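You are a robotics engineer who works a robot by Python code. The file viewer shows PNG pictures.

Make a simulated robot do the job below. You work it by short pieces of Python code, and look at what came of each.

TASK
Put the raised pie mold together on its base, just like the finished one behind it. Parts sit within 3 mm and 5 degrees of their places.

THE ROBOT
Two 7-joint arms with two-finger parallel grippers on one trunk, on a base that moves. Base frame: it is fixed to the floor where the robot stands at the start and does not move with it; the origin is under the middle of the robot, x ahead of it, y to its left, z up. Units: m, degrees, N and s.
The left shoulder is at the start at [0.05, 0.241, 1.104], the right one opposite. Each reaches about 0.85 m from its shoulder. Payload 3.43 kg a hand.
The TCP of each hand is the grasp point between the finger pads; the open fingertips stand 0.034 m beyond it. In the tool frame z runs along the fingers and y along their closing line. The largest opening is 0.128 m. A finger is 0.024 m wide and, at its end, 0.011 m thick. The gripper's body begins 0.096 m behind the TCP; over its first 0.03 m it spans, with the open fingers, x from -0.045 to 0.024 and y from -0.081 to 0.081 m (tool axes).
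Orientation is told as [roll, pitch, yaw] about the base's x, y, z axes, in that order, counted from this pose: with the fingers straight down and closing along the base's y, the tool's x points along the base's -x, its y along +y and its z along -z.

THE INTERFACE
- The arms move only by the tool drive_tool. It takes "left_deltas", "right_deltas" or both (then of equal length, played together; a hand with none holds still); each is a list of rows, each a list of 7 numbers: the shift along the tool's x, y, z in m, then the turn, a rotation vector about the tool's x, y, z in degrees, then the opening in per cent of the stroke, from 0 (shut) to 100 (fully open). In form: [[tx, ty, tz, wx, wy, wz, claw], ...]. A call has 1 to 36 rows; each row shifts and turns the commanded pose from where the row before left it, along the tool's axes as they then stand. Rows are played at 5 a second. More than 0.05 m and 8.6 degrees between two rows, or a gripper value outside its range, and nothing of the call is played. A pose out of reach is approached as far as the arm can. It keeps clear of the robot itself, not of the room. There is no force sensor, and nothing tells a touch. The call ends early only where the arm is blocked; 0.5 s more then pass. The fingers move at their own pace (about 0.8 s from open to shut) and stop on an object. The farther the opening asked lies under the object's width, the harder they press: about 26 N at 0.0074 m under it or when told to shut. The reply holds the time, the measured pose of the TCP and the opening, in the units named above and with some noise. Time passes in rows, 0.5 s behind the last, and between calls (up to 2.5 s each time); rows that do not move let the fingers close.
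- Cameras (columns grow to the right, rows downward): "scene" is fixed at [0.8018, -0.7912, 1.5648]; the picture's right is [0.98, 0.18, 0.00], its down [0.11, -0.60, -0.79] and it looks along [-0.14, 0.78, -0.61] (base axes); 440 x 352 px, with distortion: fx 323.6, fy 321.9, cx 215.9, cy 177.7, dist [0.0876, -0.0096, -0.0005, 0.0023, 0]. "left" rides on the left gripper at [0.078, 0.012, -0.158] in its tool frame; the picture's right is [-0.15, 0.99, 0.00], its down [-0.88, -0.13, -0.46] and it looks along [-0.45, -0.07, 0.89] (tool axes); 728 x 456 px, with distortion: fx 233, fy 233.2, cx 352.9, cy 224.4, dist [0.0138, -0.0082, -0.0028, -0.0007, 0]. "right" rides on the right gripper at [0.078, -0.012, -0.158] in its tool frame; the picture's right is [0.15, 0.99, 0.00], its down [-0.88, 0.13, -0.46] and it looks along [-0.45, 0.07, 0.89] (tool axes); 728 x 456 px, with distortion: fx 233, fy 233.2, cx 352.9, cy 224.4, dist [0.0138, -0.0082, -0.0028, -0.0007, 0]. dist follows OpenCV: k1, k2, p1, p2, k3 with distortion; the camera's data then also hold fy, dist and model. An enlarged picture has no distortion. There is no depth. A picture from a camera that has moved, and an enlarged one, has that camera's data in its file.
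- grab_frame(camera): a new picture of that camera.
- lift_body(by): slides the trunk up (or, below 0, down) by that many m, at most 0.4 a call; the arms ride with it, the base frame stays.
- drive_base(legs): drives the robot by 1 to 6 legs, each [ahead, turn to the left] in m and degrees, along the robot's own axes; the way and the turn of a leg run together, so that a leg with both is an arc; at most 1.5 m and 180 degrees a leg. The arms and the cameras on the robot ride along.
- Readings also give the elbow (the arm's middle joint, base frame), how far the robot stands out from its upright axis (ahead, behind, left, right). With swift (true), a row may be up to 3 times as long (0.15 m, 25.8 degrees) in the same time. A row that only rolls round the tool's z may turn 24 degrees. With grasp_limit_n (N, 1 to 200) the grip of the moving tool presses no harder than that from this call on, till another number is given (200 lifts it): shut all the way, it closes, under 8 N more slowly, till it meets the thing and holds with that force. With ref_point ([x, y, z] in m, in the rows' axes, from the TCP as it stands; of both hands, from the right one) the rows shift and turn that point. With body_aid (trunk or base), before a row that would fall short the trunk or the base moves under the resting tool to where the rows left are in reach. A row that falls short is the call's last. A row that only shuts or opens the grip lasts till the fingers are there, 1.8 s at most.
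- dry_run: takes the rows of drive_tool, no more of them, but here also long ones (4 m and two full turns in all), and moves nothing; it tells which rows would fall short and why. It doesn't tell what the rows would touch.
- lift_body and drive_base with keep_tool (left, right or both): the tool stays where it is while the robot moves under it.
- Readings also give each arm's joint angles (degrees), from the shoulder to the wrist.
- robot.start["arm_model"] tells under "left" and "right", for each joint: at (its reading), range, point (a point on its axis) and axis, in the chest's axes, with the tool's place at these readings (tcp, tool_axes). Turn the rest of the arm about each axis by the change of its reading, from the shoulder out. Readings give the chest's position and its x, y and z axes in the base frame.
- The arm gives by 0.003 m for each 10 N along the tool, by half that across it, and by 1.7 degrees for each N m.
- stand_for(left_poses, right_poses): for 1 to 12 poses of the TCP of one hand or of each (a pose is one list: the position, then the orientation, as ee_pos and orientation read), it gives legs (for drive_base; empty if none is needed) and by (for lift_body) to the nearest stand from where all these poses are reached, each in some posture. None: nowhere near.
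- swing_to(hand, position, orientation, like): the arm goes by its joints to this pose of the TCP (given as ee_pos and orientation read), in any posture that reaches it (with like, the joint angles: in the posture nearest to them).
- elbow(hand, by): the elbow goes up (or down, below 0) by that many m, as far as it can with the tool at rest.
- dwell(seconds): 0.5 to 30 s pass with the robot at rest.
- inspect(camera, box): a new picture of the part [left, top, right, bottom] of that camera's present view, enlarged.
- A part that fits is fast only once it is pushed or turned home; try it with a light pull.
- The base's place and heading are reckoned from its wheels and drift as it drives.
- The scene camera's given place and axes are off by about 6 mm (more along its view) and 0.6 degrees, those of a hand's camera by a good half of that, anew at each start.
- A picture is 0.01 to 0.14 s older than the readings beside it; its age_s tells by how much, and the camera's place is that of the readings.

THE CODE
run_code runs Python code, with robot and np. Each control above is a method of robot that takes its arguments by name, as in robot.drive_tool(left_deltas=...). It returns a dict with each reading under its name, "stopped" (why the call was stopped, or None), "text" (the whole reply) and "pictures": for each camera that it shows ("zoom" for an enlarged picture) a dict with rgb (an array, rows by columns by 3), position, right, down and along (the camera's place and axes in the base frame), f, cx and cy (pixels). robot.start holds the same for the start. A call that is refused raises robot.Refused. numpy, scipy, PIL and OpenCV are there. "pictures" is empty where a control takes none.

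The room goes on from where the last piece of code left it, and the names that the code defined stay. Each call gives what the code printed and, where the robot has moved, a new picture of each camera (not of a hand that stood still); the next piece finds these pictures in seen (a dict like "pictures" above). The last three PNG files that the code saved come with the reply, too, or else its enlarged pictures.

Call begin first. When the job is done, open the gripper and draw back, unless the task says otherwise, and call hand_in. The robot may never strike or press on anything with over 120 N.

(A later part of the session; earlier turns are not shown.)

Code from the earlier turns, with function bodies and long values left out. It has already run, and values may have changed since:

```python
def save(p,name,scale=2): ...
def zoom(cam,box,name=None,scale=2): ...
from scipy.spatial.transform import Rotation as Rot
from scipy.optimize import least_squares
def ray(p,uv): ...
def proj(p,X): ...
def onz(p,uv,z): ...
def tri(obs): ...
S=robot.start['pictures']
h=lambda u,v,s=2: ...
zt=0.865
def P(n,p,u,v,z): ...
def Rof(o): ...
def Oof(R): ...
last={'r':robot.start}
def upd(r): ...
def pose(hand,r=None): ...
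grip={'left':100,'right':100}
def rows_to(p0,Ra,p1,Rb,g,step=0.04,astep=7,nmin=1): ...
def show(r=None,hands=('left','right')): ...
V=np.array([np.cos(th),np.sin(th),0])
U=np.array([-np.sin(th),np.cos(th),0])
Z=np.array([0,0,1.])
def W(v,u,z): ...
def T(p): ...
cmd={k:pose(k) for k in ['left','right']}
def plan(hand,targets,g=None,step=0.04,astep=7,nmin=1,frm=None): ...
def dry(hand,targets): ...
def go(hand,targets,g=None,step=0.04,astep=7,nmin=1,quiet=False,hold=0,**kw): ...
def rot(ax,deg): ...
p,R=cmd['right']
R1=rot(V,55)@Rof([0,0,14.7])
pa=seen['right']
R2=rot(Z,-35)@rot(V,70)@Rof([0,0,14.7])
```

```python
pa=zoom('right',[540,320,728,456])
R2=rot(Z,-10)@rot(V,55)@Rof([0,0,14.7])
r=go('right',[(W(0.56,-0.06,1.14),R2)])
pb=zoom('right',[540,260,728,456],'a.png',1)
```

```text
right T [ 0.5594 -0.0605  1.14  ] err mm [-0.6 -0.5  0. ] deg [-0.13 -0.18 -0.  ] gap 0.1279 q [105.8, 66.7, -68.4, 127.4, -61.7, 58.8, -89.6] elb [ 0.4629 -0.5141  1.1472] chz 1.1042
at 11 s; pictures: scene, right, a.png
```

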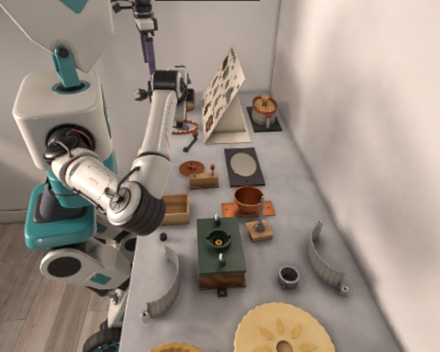

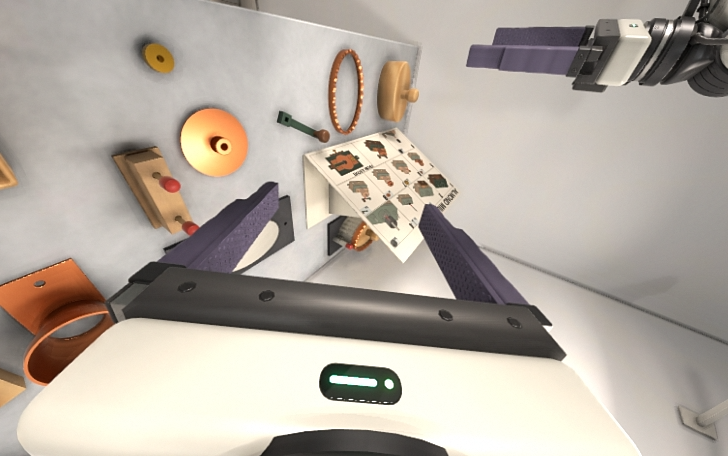

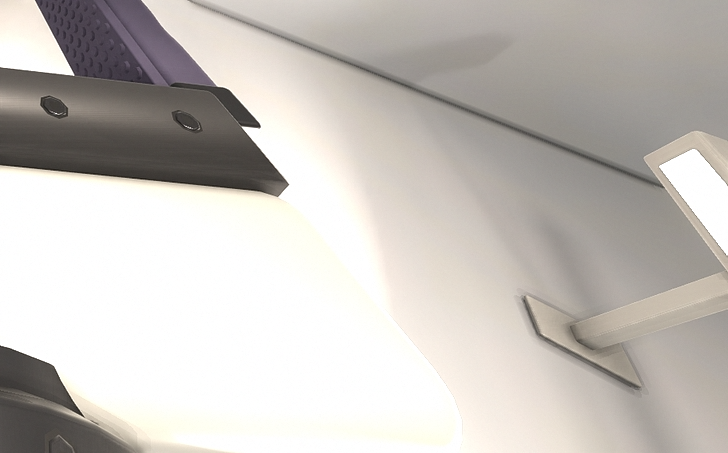

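```python
for a,b in [((372,178),(643,158)),((413,147),(696,131))]:
    X,res=tri([(pa,a),(pb,b)]);print(T(X),res)
X,res=tri([(seen['right'],(403,263)),(S['scene'],(245,77))]);print('card top near',T(X),res)
X,res=tri([(seen['right'],(305,154)),(S['scene'],(204,141))]);print('card bottom near',T(X),res)
X,res=tri([(seen['right'],(309,229)),(S['scene'],(251,140))]);print('card foot back',T(X),res)
```

```text
[0.8471 0.4433 1.6985] [0.0004 0.0004]
[0.7983 0.4368 1.694 ] [0.0002 0.0002]
card top near [0.7615 0.1384 1.1355] [0.0071 0.0071]
card bottom near [0.6116 0.1287 0.8965] [0.001 0.001]
card foot back [0.799  0.1355 0.8864] [0.0008 0.0008]
at 11 s; pictures: none, as the robot has not moved
```

```python
t=[(W(0.50,-0.15,1.13),Rof([0,0,27]))]
dry('right',t)
tl=[(W(0.38,0.25,1.13),Rof([0,0,27]))]
dry('left',tl)
r=go('right',t)
r=go('left',tl)
r=upd(robot.drive_base(legs=[[0,18]]))
show()
cmd={k:pose(k) for k in ['left','right']}
```

```text
every row is in reach
every row is in reach
right T [ 0.5014 -0.1496  1.1312] err mm [1.4 0.4 1.2] deg [-0.22  0.05  0.2 ] gap 0.1279 q [127.5, 43.9, -79.0, 113.7, -48.1, 110.2, -99.9] elb [ 0.498  -0.4282  1.252 ] chz 1.1044
STOPPED time: 13.8
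left_ee_pos: [0.3295, 0.3869, 1.1435]
left_orientation: [-0.1, 0.0, 27.0]
left_finger_gap: 0.128
left_joint angles: [-5.6, 130.7, 41.2, 110.6, -39.9, 99.7, -137.3]
left_elbow: [0.0418, 0.4537, 1.3119]
right_ee_pos: [0.5235, -0.0176, 1.131]
right_orientation: [-0.1, 0.0, 27.1]
right_finger_gap: 0.1279
right_joint angles: [127.4, 44.0, -78.9, 113.8, -48.1, 110.1, -99.8]
right_elbow: [0.5934, -0.2835, 1.2513]
left joints allow a turn about the tool's z of: [40.0, -320.0]
trunk travel left (down, up): [-0.276, 0.125]
robot x, y, heading: [0.1824, 0.0013, 27.0]
stands out: [0.359, 0.28, 0.542, 0.506]
chest position: [0.1805, -0.0006, 1.1044]
chest axes: [[0.89, 0.456, -0.0006], [-0.456, 0.89, 0.0003], [0.0007, 0.0, 1.0]]
stopped in row 3 (left hand): the arm was blocked; the commanded pose is now the measured one
Traceback (most recent call last):
  File "code15", line 7, in <module>
    r=go('left',tl)
  File "code10", line 17, in go
    print('STOPPED',r['text']); cmd[hand]=pose(hand); raise RuntimeError('stopped')
                                                      ^^^^^^^^^^^^^^^^^^^^^^^^^^^^^
RuntimeError: stopped
at 14 s; pictures: scene, right, left
```

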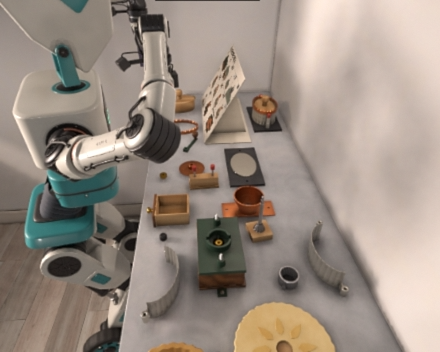

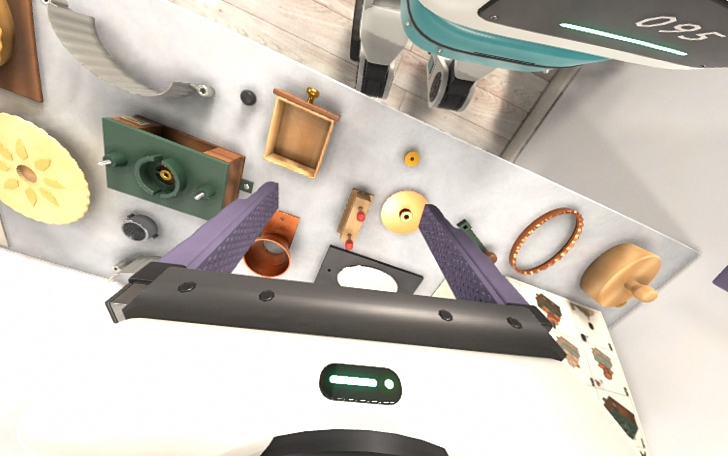

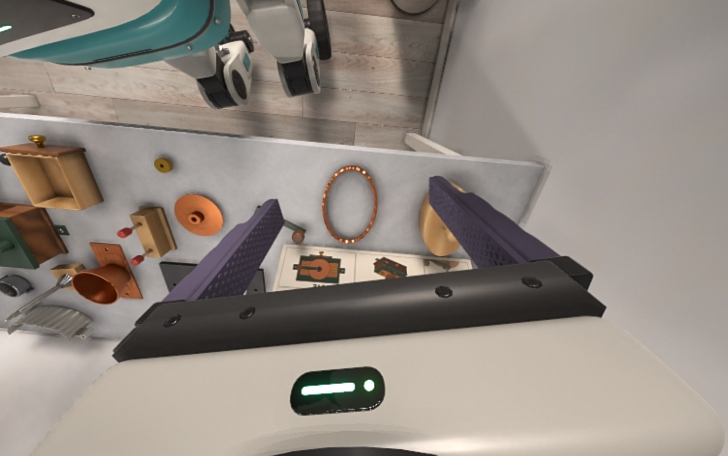

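```python
R3=rot(Z,30)@rot(V,55)@Rof([0,0,14.7])
t=[(W(0.56,0.04,1.17),R3)]
r=dry('right',t)
if 'every row' in r['text']: r=go('right',t)
```

```text
every row is in reach
right T [0.5574 0.0393 1.1702] err mm [-2.6 -0.7  0.2] deg [ 0.24 -0.21  0.2 ] gap 0.1279 q [102.0, 35.5, -69.4, 91.8, -40.3, 75.9, -132.1] elb [ 0.5592 -0.3777  1.1685] chz 1.1041
at 17 s; pictures: scene, right
```

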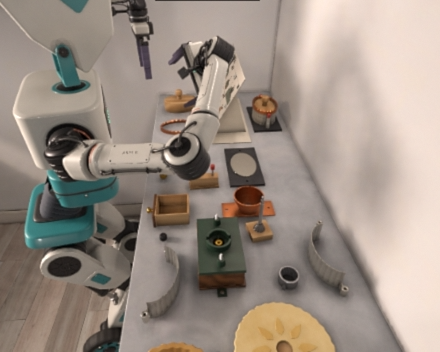

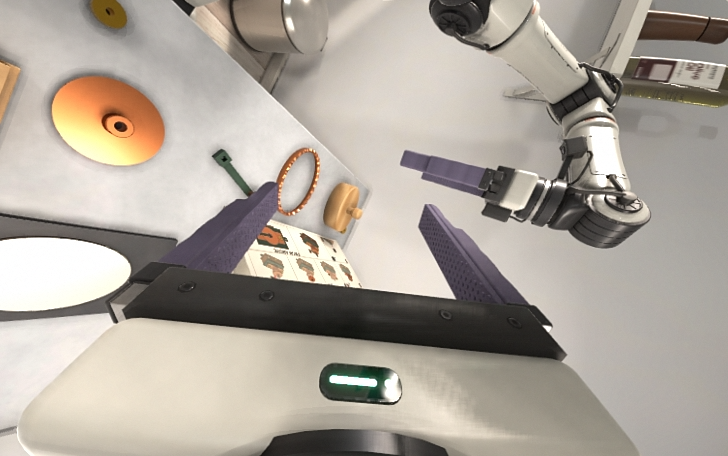

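```python
pa=zoom('right',[470,0,728,162],'a.png',2)
print(T(last['r']['left_elbow']))
```

```text
[0.1556 0.4282 1.3119]
at 17 s; pictures: a.png
```

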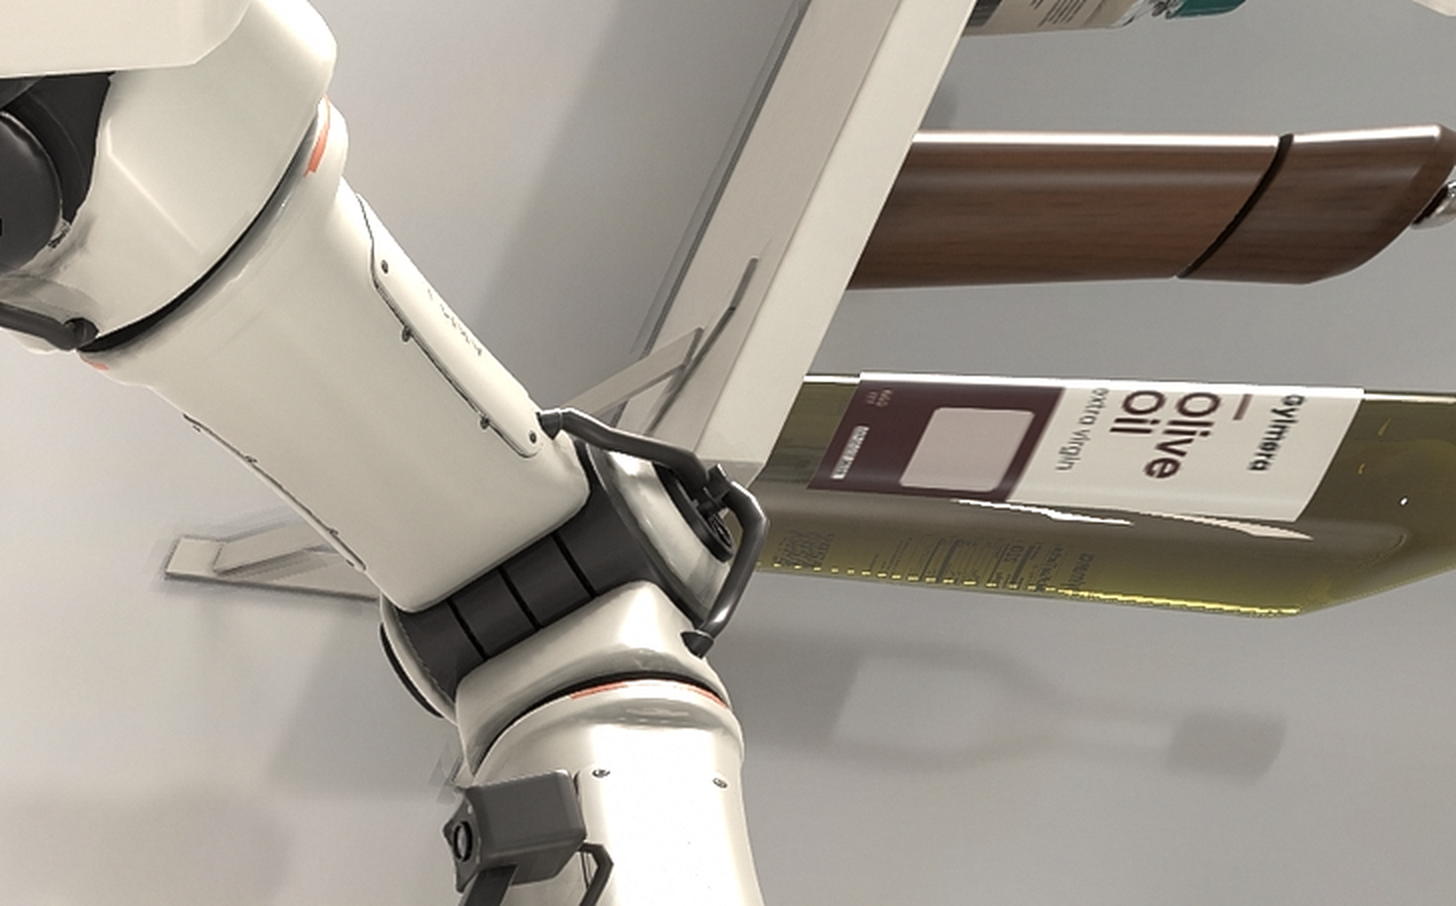

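```python
r=upd(robot.drive_base(legs=[[0,-12]]))
show()
cmd={k:pose(k) for k in ['left','right']}
pb=zoom('right',[470,0,728,162],'a.png',2)
AM=robot.start['arm_model']
def chest(r=None):
    r=r or last['r']; A=np.array(r['chest axes']).T; u_,s_,vt=np.linalg.svd(A)
    return np.array(r['chest position']),u_@vt
def fk(hand,q,ch=None):
    m=AM[hand]; Rr=np.eye(3); t=np.zeros(3); pts=[]
    for i in range(7):
        a=np.array(m['axis'][i]);a=a/np.linalg.norm(a); p=np.array(m['point'][i])
        pts.append(Rr@p+t)
        Ri=Rot.from_rotvec(a*np.radians(q[i]-m['at'][i])).as_matrix()
        t=Rr@(p-Ri@p)+t; Rr=Rr@Ri
    c,A=ch or chest()
    return c+A@(Rr@np.array(m['tcp'])+t), A@Rr@np.array(m['tool_axes']).T, np.array([c+A@p for p in pts])
def ik(hand,p,R,q0,ch=None,w=2e-4):
    rg=np.array(AM[hand]['range']);q0=np.clip(np.array(q0,float),rg[:,0]+1,rg[:,1]-1)
    def f(q):
        a,b,_=fk(hand,q,ch)
        return np.r_[(a-p)*10,Rot.from_matrix(b@R.T).as_rotvec()*2,w*(q-q0)]
    s=least_squares(f,q0,bounds=(rg[:,0],rg[:,1]))
    return s.x,np.linalg.norm(s.fun[:6])
for k in ['left','right']:
    a,b,c=fk(k,last['r'][k+'_joint angles']);print(a,Oof(b),c[3])
```

```text
left [0.4073, 0.3485, 1.1446] [0.0, -0.1, 15.0] gap 0.128 q [-5.5, 130.6, 41.2, 110.6, -39.9, 99.8, -137.3] elb [0.142, 0.4745, 1.3159]
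right [0.5598, 0.101, 1.1705] [55.0, -0.3, 32.7] gap 0.1279 q [101.9, 35.5, -69.3, 91.9, -40.3, 75.9, -132.1] elb [0.5787, -0.3148, 1.1658]
t 18.1 base [0.184, -0.0032, 15.2] chest [0.1791, -0.0015, 1.1043] stopped None
[0.4059 0.3477 1.1439] [ 0.0059 -0.0281 14.972 ] [0.1405 0.4725 1.3137]
[0.5588 0.1016 1.1695] [55.0479 -0.1533 32.7107] [ 0.5798 -0.3145  1.1655]
at 18 s; pictures: scene, right, left, a.png
```

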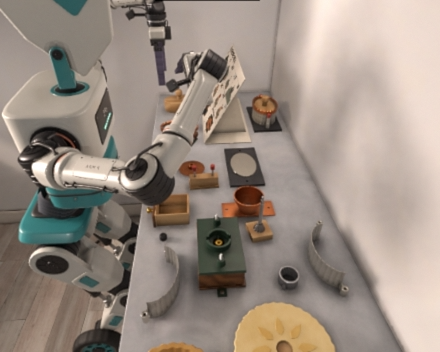

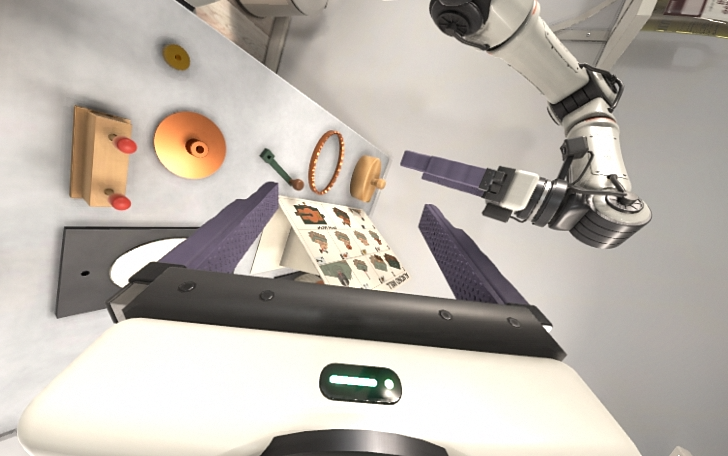

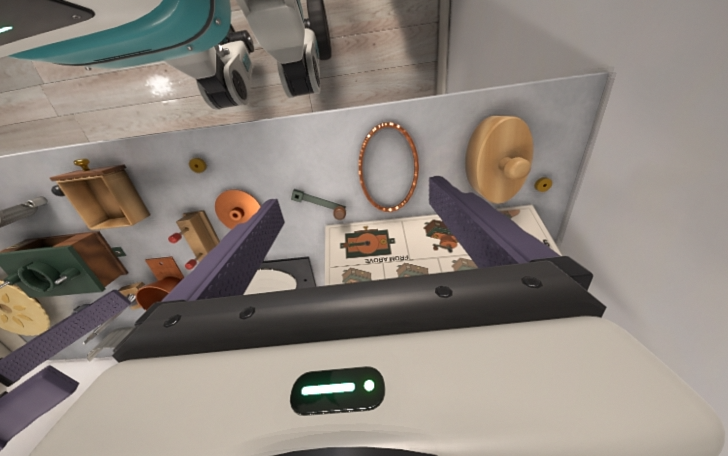

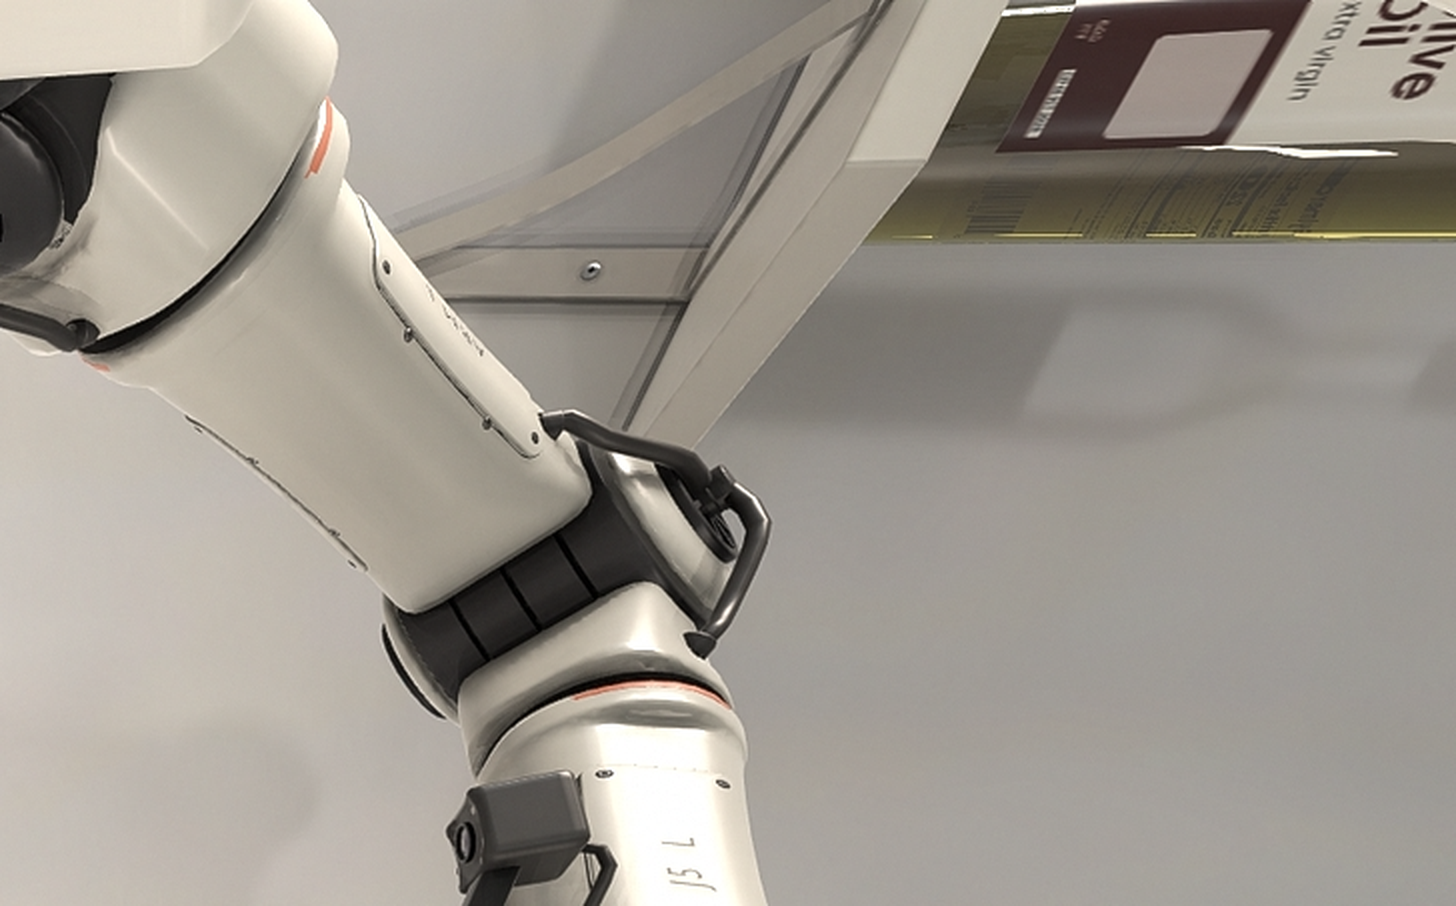

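```python
print(T(tri([(pa,h(765,465)),(pb,h(925,160))])[0]), T(tri([(pa,h(808,490)),(pb,h(1000,152))])[0]))
def onplane(p,uv,n,d):
    r_=ray(p,uv);t=(d-p['position']@n)/(r_@n);return p['position']+r_*np.asarray(t)[...,None]
print(T(onplane(pb,h(590,270),U,0.66)),T(onplane(pb,h(625,430),U,0.66)), T(onplane(pb,h(925,160),U,0.48)))
print(T(onz(seen['left'],(611,72),zt)),T(onz(seen['left'],(0,158),zt)),T(onz(seen['left'],(400,101),zt)))
ql=last['r']['left_joint angles']
for tgt,o in [(W(0.48,0.24,1.05),[0,0,15]),(W(0.50,0.22,1.05),[0,-25,15]),(W(0.50,0.2,1.05),[-25,-25,15])]:
    q,e=ik('left',tgt,Rof(o),ql);print(q.round(),e,T(fk('left',q)[2][3]))
```

```text
[0.1043 0.4259 1.3587] [0.0428 0.5113 1.3931]
[-0.0084  0.66    1.292 ] [0.0698 0.66   1.3381] [0.0668 0.48   1.369 ]
[0.4184 0.6557 0.865 ] [ 0.4001 -0.4164  0.865 ] [0.4115 0.3233 0.865 ]
[  -9.  123.   35.  125.  -50.   89. -133.] 3.7785226271107237e-05 [0.2634 0.4484 1.2784]
[  -1.  114.   38.  141.  -69.   79. -118.] 0.00010700469377414456 [0.2386 0.4721 1.2428]
[  -5.   89.   42.  138.  -65.   80. -132.] 0.00012588914210319422 [0.2354 0.5048 1.1098]
at 18 s; pictures: none, as the robot has not moved
```

```python
t=[(W(0.55,-0.2,1.13),Rof([0,0,20]))]
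r=dry('right',t)
if 'every row' in r['text']: r=go('right',t)
tl=[(W(0.52,0.2,1.08),Rof([-15,-20,15]))]
r=dry('left',tl)
if 'every row' in r['text']: r=go('left',tl,step=0.02,astep=3)
```

```text
every row is in reach
right T [ 0.5484 -0.199   1.1273] err mm [-1.6  1.  -2.7] deg [ 0.   0.  -0.1] gap 0.1279 q [128.5, 36.9, -89.6, 99.3, -54.7, 107.0, -117.0] elb [ 0.4298 -0.4569  1.2683] chz 1.1038
every row is in reach
left T [0.5181 0.1978 1.0788] err mm [-1.9 -2.2 -1.2] deg [ 0.09  0.3  -0.07] gap 0.128 q [-2.6, 112.2, 37.4, 129.4, -56.0, 75.6, -131.6] elb [0.2444 0.4768 1.2284] chz 1.1039
at 23 s; pictures: scene, right, left
```

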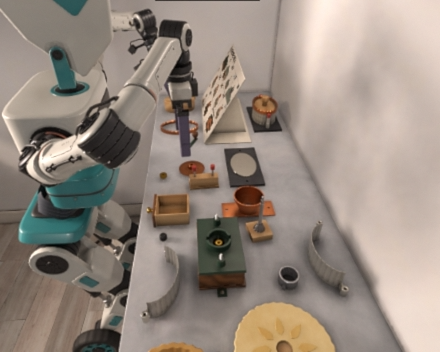

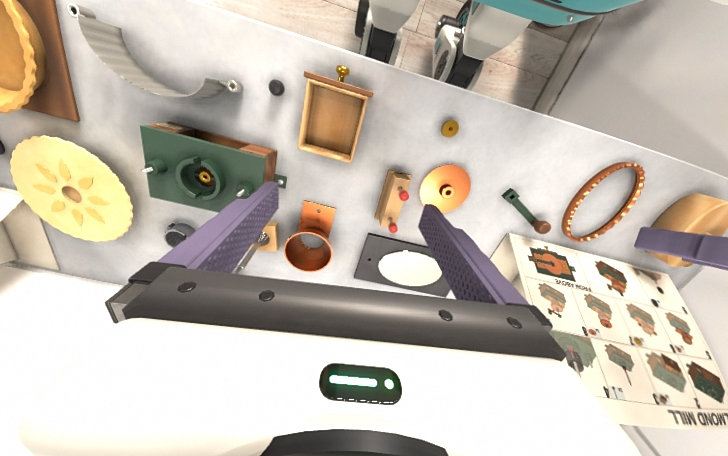

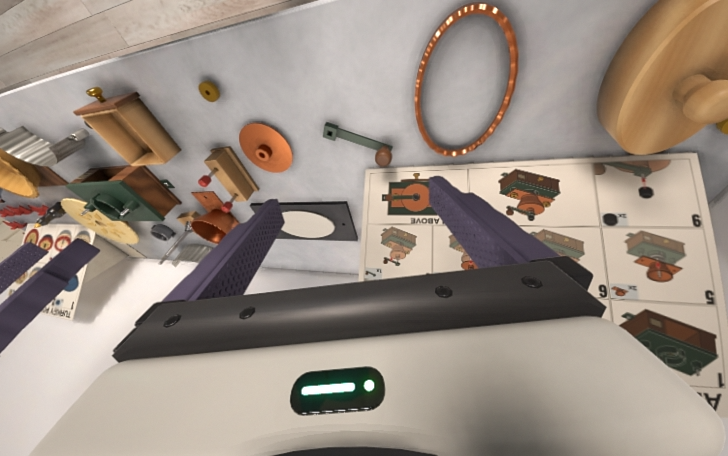

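```python
r=upd(robot.elbow(hand='left',by=-0.15)); show(); print(T(r['left_elbow']))
```

```text
left [0.4508, 0.3227, 1.0785] [-14.9, -19.7, 14.9] gap 0.128 q [-60.2, 105.0, 102.5, 129.2, -65.3, 92.7, -122.0] elb [0.1711, 0.5496, 1.1538]
right [0.5807, -0.0532, 1.1275] [0.1, -0.1, 19.9] gap 0.1279 q [128.6, 36.8, -89.5, 99.1, -54.6, 107.1, -117.1] elb [0.5303, -0.3316, 1.2649]
t 25.2 base [0.184, -0.0032, 15.2] chest [0.1795, -0.0019, 1.1016] stopped None
[0.305  0.4882 1.1538]
at 25 s; pictures: scene
```

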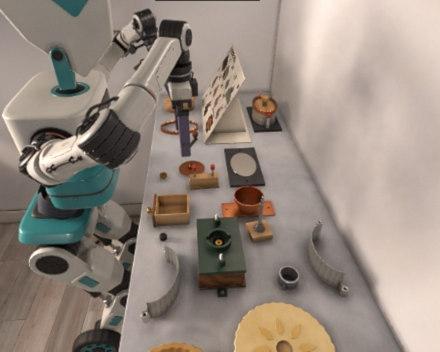

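```python
cmd['left']=pose('left')
r=upd(robot.drive_base(legs=[[0,28]]))
show(); print(T(r['left_elbow']),T(r['right_elbow']),T(r['right_ee_pos']),T(r['left_ee_pos']))
cmd={k:pose(k) for k in ['left','right']}
```

```text
left [0.2607, 0.4142, 1.0785] [-15.0, -19.7, 43.7] gap 0.128 q [-60.0, 105.0, 102.2, 129.2, -65.3, 92.6, -122.1] elb [-0.0926, 0.4801, 1.157]
right [0.5573, 0.1476, 1.1279] [0.1, 0.0, 48.8] gap 0.1279 q [128.6, 36.7, -89.5, 99.1, -54.6, 107.1, -117.0] elb [0.6448, -0.1221, 1.2638]
t 27.3 base [0.1799, -0.0016, 44.0] chest [0.1795, -0.0018, 1.1015] stopped None
[0.0323 0.4879 1.157 ] [ 0.5927 -0.2817  1.2638] [0.5765 0.0013 1.1279] [0.3573 0.3345 1.0785]
at 27 s; pictures: scene, right, left
```

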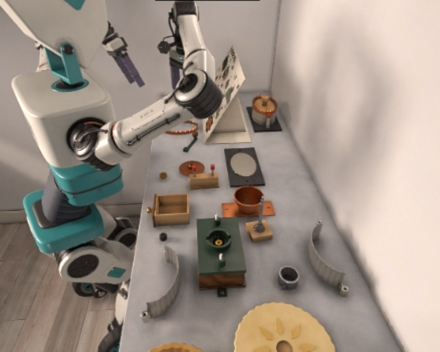

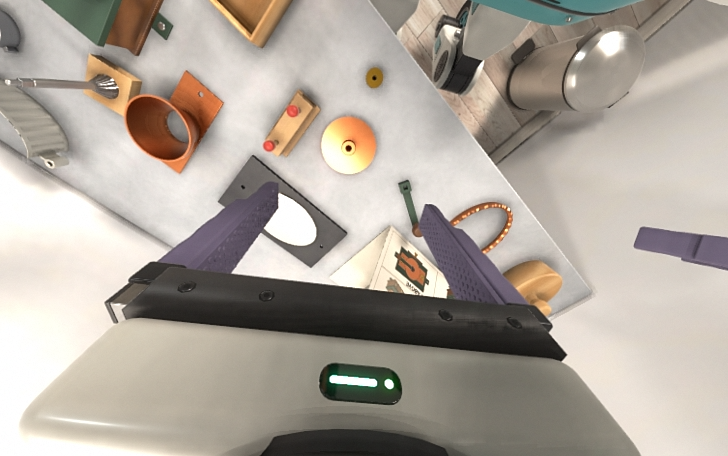

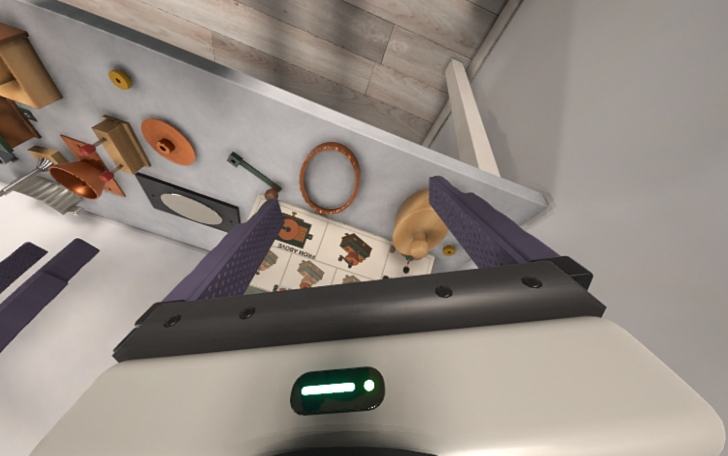

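```python
def RT(yaw,tilt=0,roll=0):
    # yaw in table frame; tilt about the closing axis (fingers point away from the camera side)
    return Rof([0,0,14.7+yaw])@rot([0,1,0],-tilt)@rot([1,0,0],roll)
print(T(RT(90,12).T))
t=[(W(0.70,-0.06,1.08),RT(60)),(W(0.745,-0.02,1.0),RT(90))]
r=dry('right',t)
if 'every row' in r['text']: r=go('right',t)
for i in range(3):
    p=zoom('right',[200,50,500,240]); print(T(p['position']),p['along'])
for i in range(5):
    r=upd(robot.dwell(seconds=0.5)); p=zoom('right',[200,50,500,240]); print(T(r['right_ee_pos']),r['right_orientation'],T(p['position']),p['along'],r['chest position'])
```

```text
[[-0.     -0.9781 -0.2079]
 [-1.      0.      0.    ]
 [ 0.      0.2079 -0.9781]]
right hand would fall short: row 2 (row 2: joint 6, 7 at its end (1 is at the shoulder); short by 0.07 m and 21.0 degrees; another posture of the arm reaches the last pose; with body_aid the robot looks for a place from which the rows are in reach)
[ 0.5181 -0.0512  1.2869] [ 0.2476  0.3843 -0.8895]
[ 0.5181 -0.0512  1.2869] [ 0.2476  0.3843 -0.8895]
[ 0.5181 -0.0512  1.2869] [ 0.2476  0.3843 -0.8895]
[0.5768 0.0012 1.1277] [0.1, 0.0, 48.8] [ 0.5183 -0.0514  1.2868] [ 0.2473  0.3844 -0.8895] [0.1796, -0.0019, 1.1015]
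[0.5768 0.0012 1.1277] [0.1, 0.0, 48.8] [ 0.5184 -0.0514  1.2868] [ 0.2472  0.3843 -0.8895] [0.1796, -0.0019, 1.1015]
[0.5768 0.0012 1.1277] [0.1, 0.0, 48.8] [ 0.5183 -0.0513  1.2868] [ 0.2473  0.3843 -0.8895] [0.1796, -0.0019, 1.1015]
[0.5767 0.0012 1.1277] [0.1, 0.0, 48.8] [ 0.5183 -0.0513  1.2868] [ 0.2473  0.3844 -0.8895] [0.1796, -0.0019, 1.1015]
[0.5767 0.0012 1.1277] [0.1, 0.0, 48.8] [ 0.5183 -0.0513  1.2868] [ 0.2473  0.3844 -0.8895] [0.1796, -0.0019, 1.1015]
at 30 s; pictures: scene, 070_zoom.png, 072_zoom.png, 074_zoom.png
```

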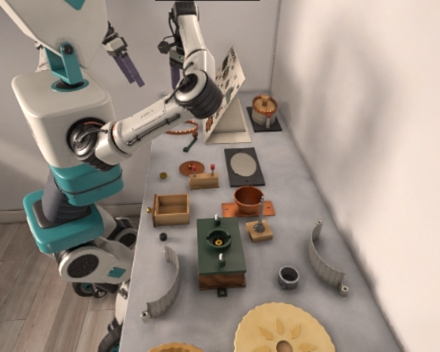

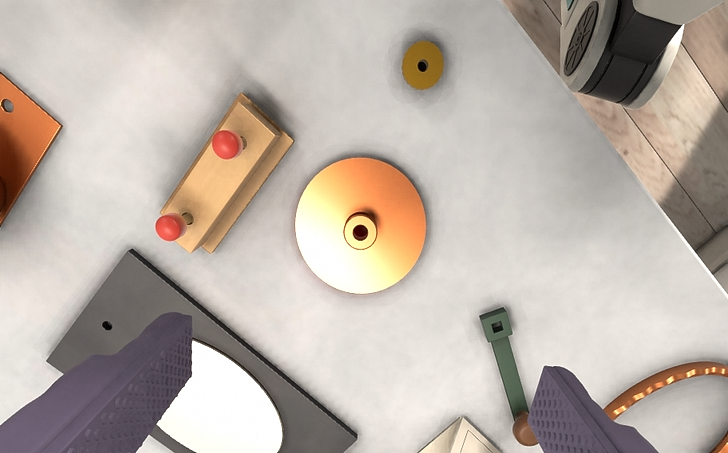

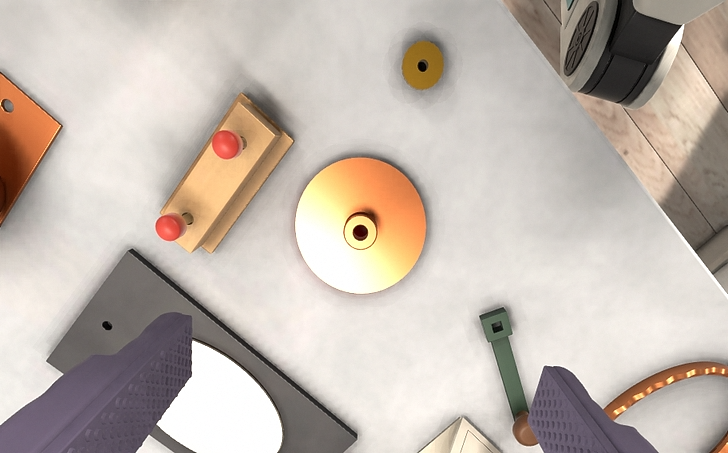

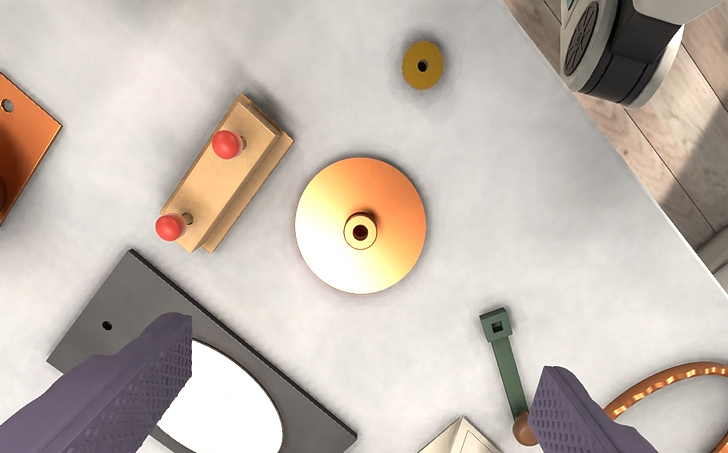

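```python
keys={'pickB':(0.86,-0.445,0.925),'placeB':(0.693,-0.012,0.935),'pickA':(0.52,-0.49,0.925),'placeA':(0.82,-0.012,0.935),'pinpick':(0.6,-0.12,0.98),'pin-':(0.746,-0.108,1.02),'pin+':(0.746,0.084,1.02),'hiB':(0.86,-0.445,1.05)}
qr=np.array(last['r']['right_joint angles'])
for yaw,tilt,q0 in [(90,12,qr+[0,0,0,0,180,-214,180]),(-90,12,qr+[0,0,0,0,0,0,100]),(90,12,qr)]:
    print('yaw',yaw)
    for k,v in keys.items():
        q,e=ik('right',W(*v),RT(yaw,tilt),q0);print('  ',k,q.round(),round(e,3),T(fk('right',q)[2][3]))
```

```text
yaw 90
   pickB [ 108.   74. -105.   38.  103.  -96.  -95.] 0.001 [ 0.5655 -0.4394  1.1287]
   placeB [105.  54. -98. 105. 102. -80. -11.] 0.0 [ 0.6174 -0.3516  1.1507]
   pickA [ 110.  141.  -81.  115.   98. -115.  -83.] 0.0 [ 0.2487 -0.5232  1.0272]
   placeA [102.  44. -98.  71. 104. -83. -35.] 0.0 [ 0.6349 -0.2972  1.1466]
   pinpick [117.  77. -94. 130. 110. -91.  -6.] 0.0 [ 0.5477 -0.4563  1.1392]
   pin- [113.  63. -94.  94. 108. -96. -28.] 0.0 [ 0.5904 -0.3986  1.1623]
   pin+ [109.  32. -93.  73. 107. -90. -19.] 0.0 [ 0.6325 -0.2363  1.188 ]
   hiB [ 121.   56. -112.    9.  100. -111. -108.] 0.015 [ 0.5986 -0.3692  1.1924]
yaw -90
   pickB [ 115.   73. -115.   58.  -95.   95.  -78.] 0.0 [ 0.563  -0.4405  1.139 ]
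   placeB [ 111.   35. -108.   92.  -75.   96.   -8.] 0.0 [ 0.6311 -0.2563  1.1898]
   pickA [105. 139. -82. 132. -98. 115. -72.] 0.0 [ 0.2536 -0.5291  1.0476]
   placeA [ 106.   25. -110.   55.  -78.   97.  -35.] 0.0 [ 0.6346 -0.1997  1.1725]
   pinpick [ 121.   56. -104.  122.  -68.  104.    3.] 0.0 [ 0.597  -0.3712  1.194 ]
   pin- [ 119.   47. -106.   87.  -76.  108.  -24.] 0.0 [ 0.6118 -0.3245  1.2073]
   pin+ [ 112.   11. -106.   49.  -71.  107.  -26.] 0.0 [ 0.6048 -0.1298  1.2128]
   hiB [ 130.   64. -119.   45.  -96.  108.  -87.] 0.0 [ 0.5733 -0.4107  1.191 ]
yaw 90
   pickB [ 136.   82. -147.  103. -123.   75. -172.] 2.267 [ 0.5267 -0.4761  1.1292]
   placeB [  95.   53.  -84.  113.  -90.   88. -172.] 0.423 [ 0.6241 -0.3434  1.1212]
   pickA [  86.  112.  -74.  144.  -84.  115. -172.] 2.136 [ 0.392  -0.5388  1.1149]
   placeA [ 120.   46. -124.  101.  -90.   62. -172.] 0.924 [ 0.6132 -0.3219  1.2059]
   pinpick [  59.   62.  -27.  132.  -79.  115. -172.] 0.186 [ 0.5889 -0.3996  1.037 ]
   pin- [  81.   56.  -48.  109.  -90.  115. -172.] 0.867 [ 0.6167 -0.362   1.0848]
   pin+ [  99.   35.  -78.   90.  -90.   94. -172.] 0.614 [ 0.6407 -0.2496  1.1492]
   hiB [ 161.   79. -147.  102. -105.   94. -172.] 2.489 [ 0.515  -0.479   1.1625]
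at 30 s; pictures: none, as the robot has not moved
```

```python
qa=np.array([120,65,-95,95,-70,0,-100.])
qb=qa+[0,0,0,0,180,0,180]
qc,e=ik('right',W(0.70,-0.12,1.10),RT(90,12),[115,60,-95,100,105,-95,-20]);print(qc,e)
for a,b in [(qr,qa),(qa,qb),(qb,qc)]:
    for s_ in np.linspace(0,1,5):
        p,R,pts=fk('right',a+(b-a)*s_);print(T(p),'z',T(R[:,2]),'wrist',T(pts[5]),'elb',T(pts[3]))
    print()
```

```text
[ 123.0135   63.3027  -89.8219   96.3191  114.4164 -106.2255  -21.2615] 1.909894597429899e-05
[0.5756 0.0001 1.1281] z [-0.      0.0026 -1.    ] wrist [ 0.5756 -0.0005  1.3641] elb [ 0.5942 -0.2834  1.264 ]
[0.6224 0.078  1.1466] z [-0.0028  0.4887 -0.8725] wrist [ 0.6231 -0.0374  1.3524] elb [ 0.5985 -0.3161  1.2423]
[0.6943 0.1179 1.2082] z [ 0.1222  0.834  -0.5381] wrist [ 0.6655 -0.079   1.3352] elb [ 0.5976 -0.3482  1.2198]
[0.774  0.0989 1.2909] z [ 0.3063  0.9474 -0.0932] wrist [ 0.7018 -0.1247  1.3129] elb [ 0.5915 -0.3793  1.197 ]
[0.8367 0.0196 1.3703] z [0.4487 0.8198 0.3559] wrist [ 0.7308 -0.1739  1.2862] elb [ 0.5801 -0.4089  1.1746]

[0.8367 0.0196 1.3703] z [0.4487 0.8198 0.3559] wrist [ 0.7308 -0.1739  1.2862] elb [ 0.5801 -0.4089  1.1746]
[0.8368 0.0196 1.3702] z [0.4487 0.8198 0.3559] wrist [ 0.7309 -0.1739  1.2862] elb [ 0.5801 -0.4089  1.1746]
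[0.8368 0.0196 1.3701] z [0.4486 0.8198 0.3559] wrist [ 0.7309 -0.1738  1.2861] elb [ 0.5801 -0.4089  1.1746]
[0.8366 0.0197 1.3701] z [0.4486 0.8198 0.356 ] wrist [ 0.7308 -0.1738  1.2861] elb [ 0.5801 -0.4089  1.1746]
[0.8366 0.0197 1.3702] z [0.4486 0.8198 0.356 ] wrist [ 0.7307 -0.1738  1.2861] elb [ 0.5801 -0.4089  1.1746]

[0.8366 0.0197 1.3702] z [0.4486 0.8198 0.356 ] wrist [ 0.7307 -0.1738  1.2861] elb [ 0.5801 -0.4089  1.1746]
[0.8235 0.041  1.2814] z [ 0.4238  0.9032 -0.0687] wrist [ 0.7235 -0.1722  1.2976] elb [ 0.5801 -0.4077  1.1777]
[0.7915 0.0217 1.1954] z [ 0.3201  0.8161 -0.4812] wrist [ 0.716  -0.1709  1.3089] elb [ 0.5799 -0.4065  1.1809]
[ 0.7475 -0.0353  1.1301] z [ 0.1667  0.5699 -0.8046] wrist [ 0.7082 -0.1698  1.32  ] elb [ 0.5797 -0.4053  1.184 ]
[ 0.7  -0.12  1.1 ] z [ 0.      0.2079 -0.9782] wrist [ 0.7    -0.169   1.3308] elb [ 0.5795 -0.4041  1.1872]
at 30 s; pictures: none, as the robot has not moved
```

```python
def swing(hand,q):
    p,R,_=fk(hand,q)
    r=upd(robot.swing_to(hand=hand,position=list(map(float,p)),orientation=list(map(float,Oof(R))),like=list(map(float,q))))
    cmd[hand]=(p,R); print(T(r[hand+'_ee_pos']),r[hand+'_joint angles'],r['stopped'])
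    if r['stopped']: cmd[hand]=pose(hand); raise RuntimeError('stopped')
r=go('right',[(W(0.62,-0.12,1.14),RT(25))])
swing('right',qa)
swing('right',qb)
```

```text
right T [ 0.6197 -0.1206  1.1403] err mm [-0.3 -0.6  0.3] deg [0.1  0.27 0.3 ] gap 0.1279 q [141.9, 55.5, -102.8, 103.1, -53.6, 112.4, -124.6] elb [ 0.5573 -0.3888  1.2519] chz 1.1016
Traceback (most recent call last):
  File "code26", line 8, in <module>
    swing('right',qa)
    ~~~~~^^^^^^^^^^^^
  File "code26", line 4, in swing
    r=upd(robot.swing_to(hand=hand,position=list(map(float,p)),orientation=list(map(float,Oof(R))),like=list(map(float,q))))
          ~~~~~~~~~~~~~~^^^^^^^^^^^^^^^^^^^^^^^^^^^^^^^^^^^^^^^^^^^^^^^^^^^^^^^^^^^^^^^^^^^^^^^^^^^^^^^^^^^^^^^^^^^^^^^^^^^
Refused: it found no way there; nothing moved
at 31 s; pictures: scene, right
```

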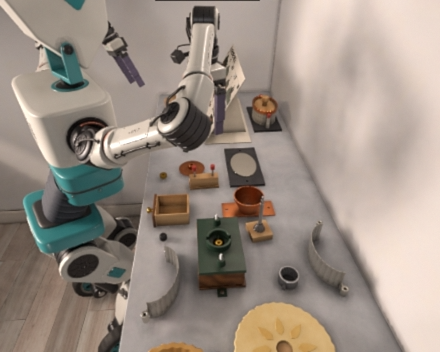

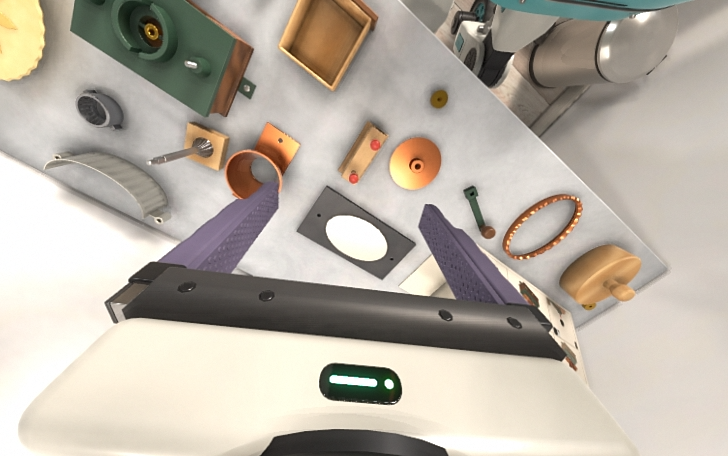

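```python
qn=np.array(last['r']['right_joint angles'])
qa=np.array([130,80,-100,112,-70,8,-105.])
path=[]
for s_ in np.linspace(0,1,6)[1:]:
    p,R,pts=fk('right',qn+(qa-qn)*s_);print(T(p),'z',T(R[:,2]),'wrist',T(pts[5]),'elb',T(pts[3])); path.append((p,R))
r=dry('right',path)
```

```text
[ 0.65   -0.058   1.1375] z [ 0.0682  0.3641 -0.9289] wrist [ 0.634  -0.1439  1.3567] elb [ 0.5598 -0.4055  1.2283]
[ 0.685  -0.0095  1.1653] z [ 0.1657  0.6647 -0.7285] wrist [ 0.646  -0.1664  1.3372] elb [ 0.5573 -0.4225  1.2069]
[0.7195 0.0143 1.2155] z [ 0.2721  0.8607 -0.4302] wrist [ 0.6553 -0.1888  1.317 ] elb [ 0.5517 -0.4388  1.1859]
[0.7474 0.0082 1.2781] z [ 0.3623  0.9288 -0.0774] wrist [ 0.6619 -0.2111  1.2964] elb [ 0.5432 -0.4544  1.1655]
[ 0.7624 -0.0283  1.3422] z [0.41   0.8675 0.2818] wrist [ 0.6657 -0.2331  1.2757] elb [ 0.5319 -0.4691  1.1461]
every row is in reach
at 31 s; pictures: scene
```

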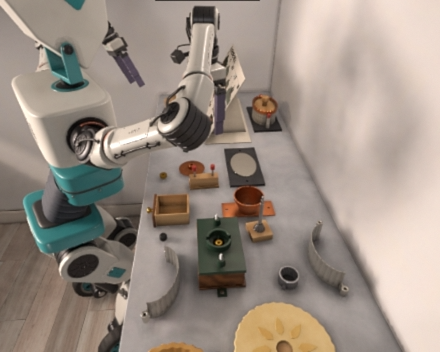

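```python
r=go('right',path)
qn=np.array(r['right_joint angles'])
qb=qn.copy(); qb[4]+=180; qb[5]*=-1; qb[6]+=180
print(qb)
try: swing('right',qb)
except robot.Refused as e: print(e)
```

```text
right T [ 0.7623 -0.0298  1.3415] err mm [-0.1 -1.5 -0.7] deg [-0.17  0.11  0.11] gap 0.1279 q [122.2, 80.6, -91.6, 112.3, -71.5, 9.3, -104.4] elb [ 0.5338 -0.4693  1.1413] chz 1.1035
[122.2  80.6 -91.6 112.3 108.5  -9.3  75.6]
[ 0.7612 -0.0278  1.3422] [116.5, 80.3, -85.6, 112.2, 106.4, -9.8, 77.2] None
at 41 s; pictures: scene, right
```

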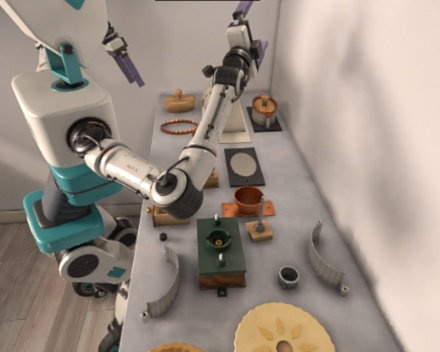

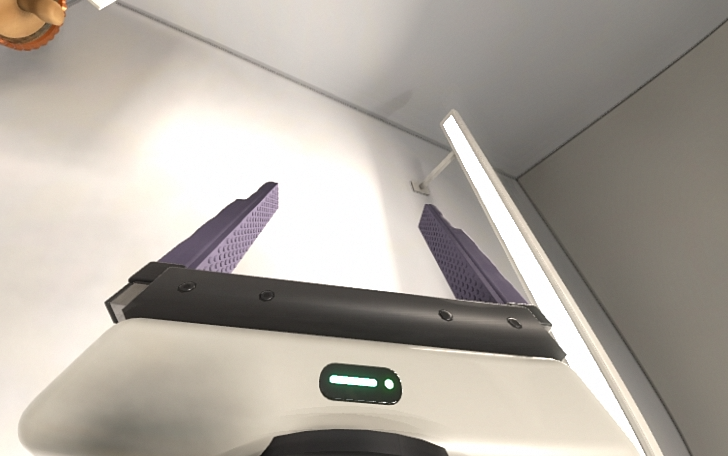

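```python
def jpath(hand,p,R,q0=None,n=6,verbose=True):
    qn=np.array(last['r'][hand+'_joint angles'])
    q,e=ik(hand,p,R,qn if q0 is None else q0)
    if verbose: print(q.round(),e)
    path=[]
    for s_ in np.linspace(0,1,n+1)[1:-1]:
        a,b,pts=fk(hand,qn+(q-qn)*s_); path.append((a,b))
        if verbose: print(T(a),'z',T(b[:,2]),'elb',T(pts[3]))
    return path+[(p,R)]
path=jpath('right',W(0.85,0.0,1.12),RT(90,40),[115,60,-95,100,105,-70,-20])
r=dry('right',path)
if 'every row' in r['text']: r=go('right',path)
```

```text
[110.  46. -87.  56. 122. -85. -45.] 0.0002070872263225031
[ 0.8122 -0.0121  1.3016] z [0.4577 0.8864 0.0689] elb [ 0.5572 -0.445   1.1483]
[ 0.8472 -0.0025  1.2591] z [ 0.4583  0.8766 -0.1467] elb [ 0.5751 -0.4219  1.1584]
[0.8673 0.003  1.2167] z [ 0.4066  0.8438 -0.3503] elb [ 0.5909 -0.3969  1.167 ]
[0.8733 0.0048 1.1777] z [ 0.3071  0.7915 -0.5284] elb [ 0.6045 -0.3701  1.1742]
[0.8668 0.0037 1.1448] z [ 0.1679  0.7235 -0.6696] elb [ 0.6157 -0.3418  1.1798]
every row is in reach
right T [ 0.8498 -0.0005  1.1205] err mm [-0.2 -0.5  0.5] deg [0.1  0.15 0.13] gap 0.1279 q [111.3, 45.8, -88.1, 54.9, 122.9, -85.5, -46.2] elb [ 0.6225 -0.3101  1.185 ] chz 1.1005
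at 45 s; pictures: scene, right
```

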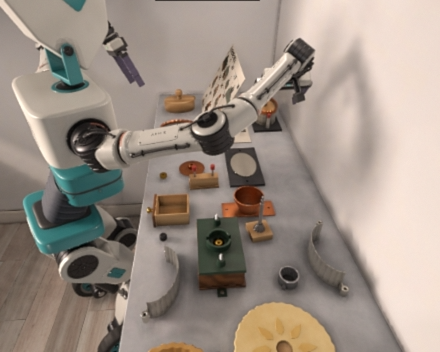

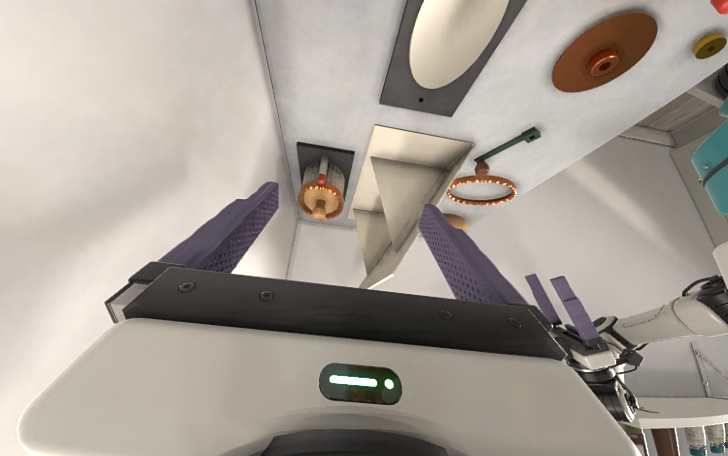

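```python
def zoomat(cam,X,w=122,name=None,scale=2,base=None):
    base=base or robot.grab_frame(camera=cam)['pictures'][cam]
    c=proj(base,X); H,Wd=base['rgb'].shape[:2]; hh=w*H/Wd
    l=np.clip(c[0]-w/2,0,Wd-w); t_=np.clip(c[1]-hh/2,0,H-hh)
    return zoom(cam,[round(l),round(t_),round(l+w),round(t_+hh)],name,scale)
m1=zoomat('right',W(0.89,0.33,0.92),130,'a.png')
t=[(W(0.87,0.07,1.03),RT(90,45))]
r=dry('right',t)
if 'every row' in r['text']: 
    r=go('right',t,g=60)
    m2=zoomat('right',W(0.89,0.33,0.92),160,'b.png')
```

```text
every row is in reach
right T [0.8722 0.0701 1.0301] err mm [2.2 0.1 0.1] deg [-0.1 -0.   0. ] gap 0.0769 q [98.8, 40.7, -87.1, 53.3, 124.0, -70.8, -50.6] elb [ 0.6383 -0.2781  1.1364] chz 1.1002
at 46 s; pictures: scene, right, a.png, b.png
```

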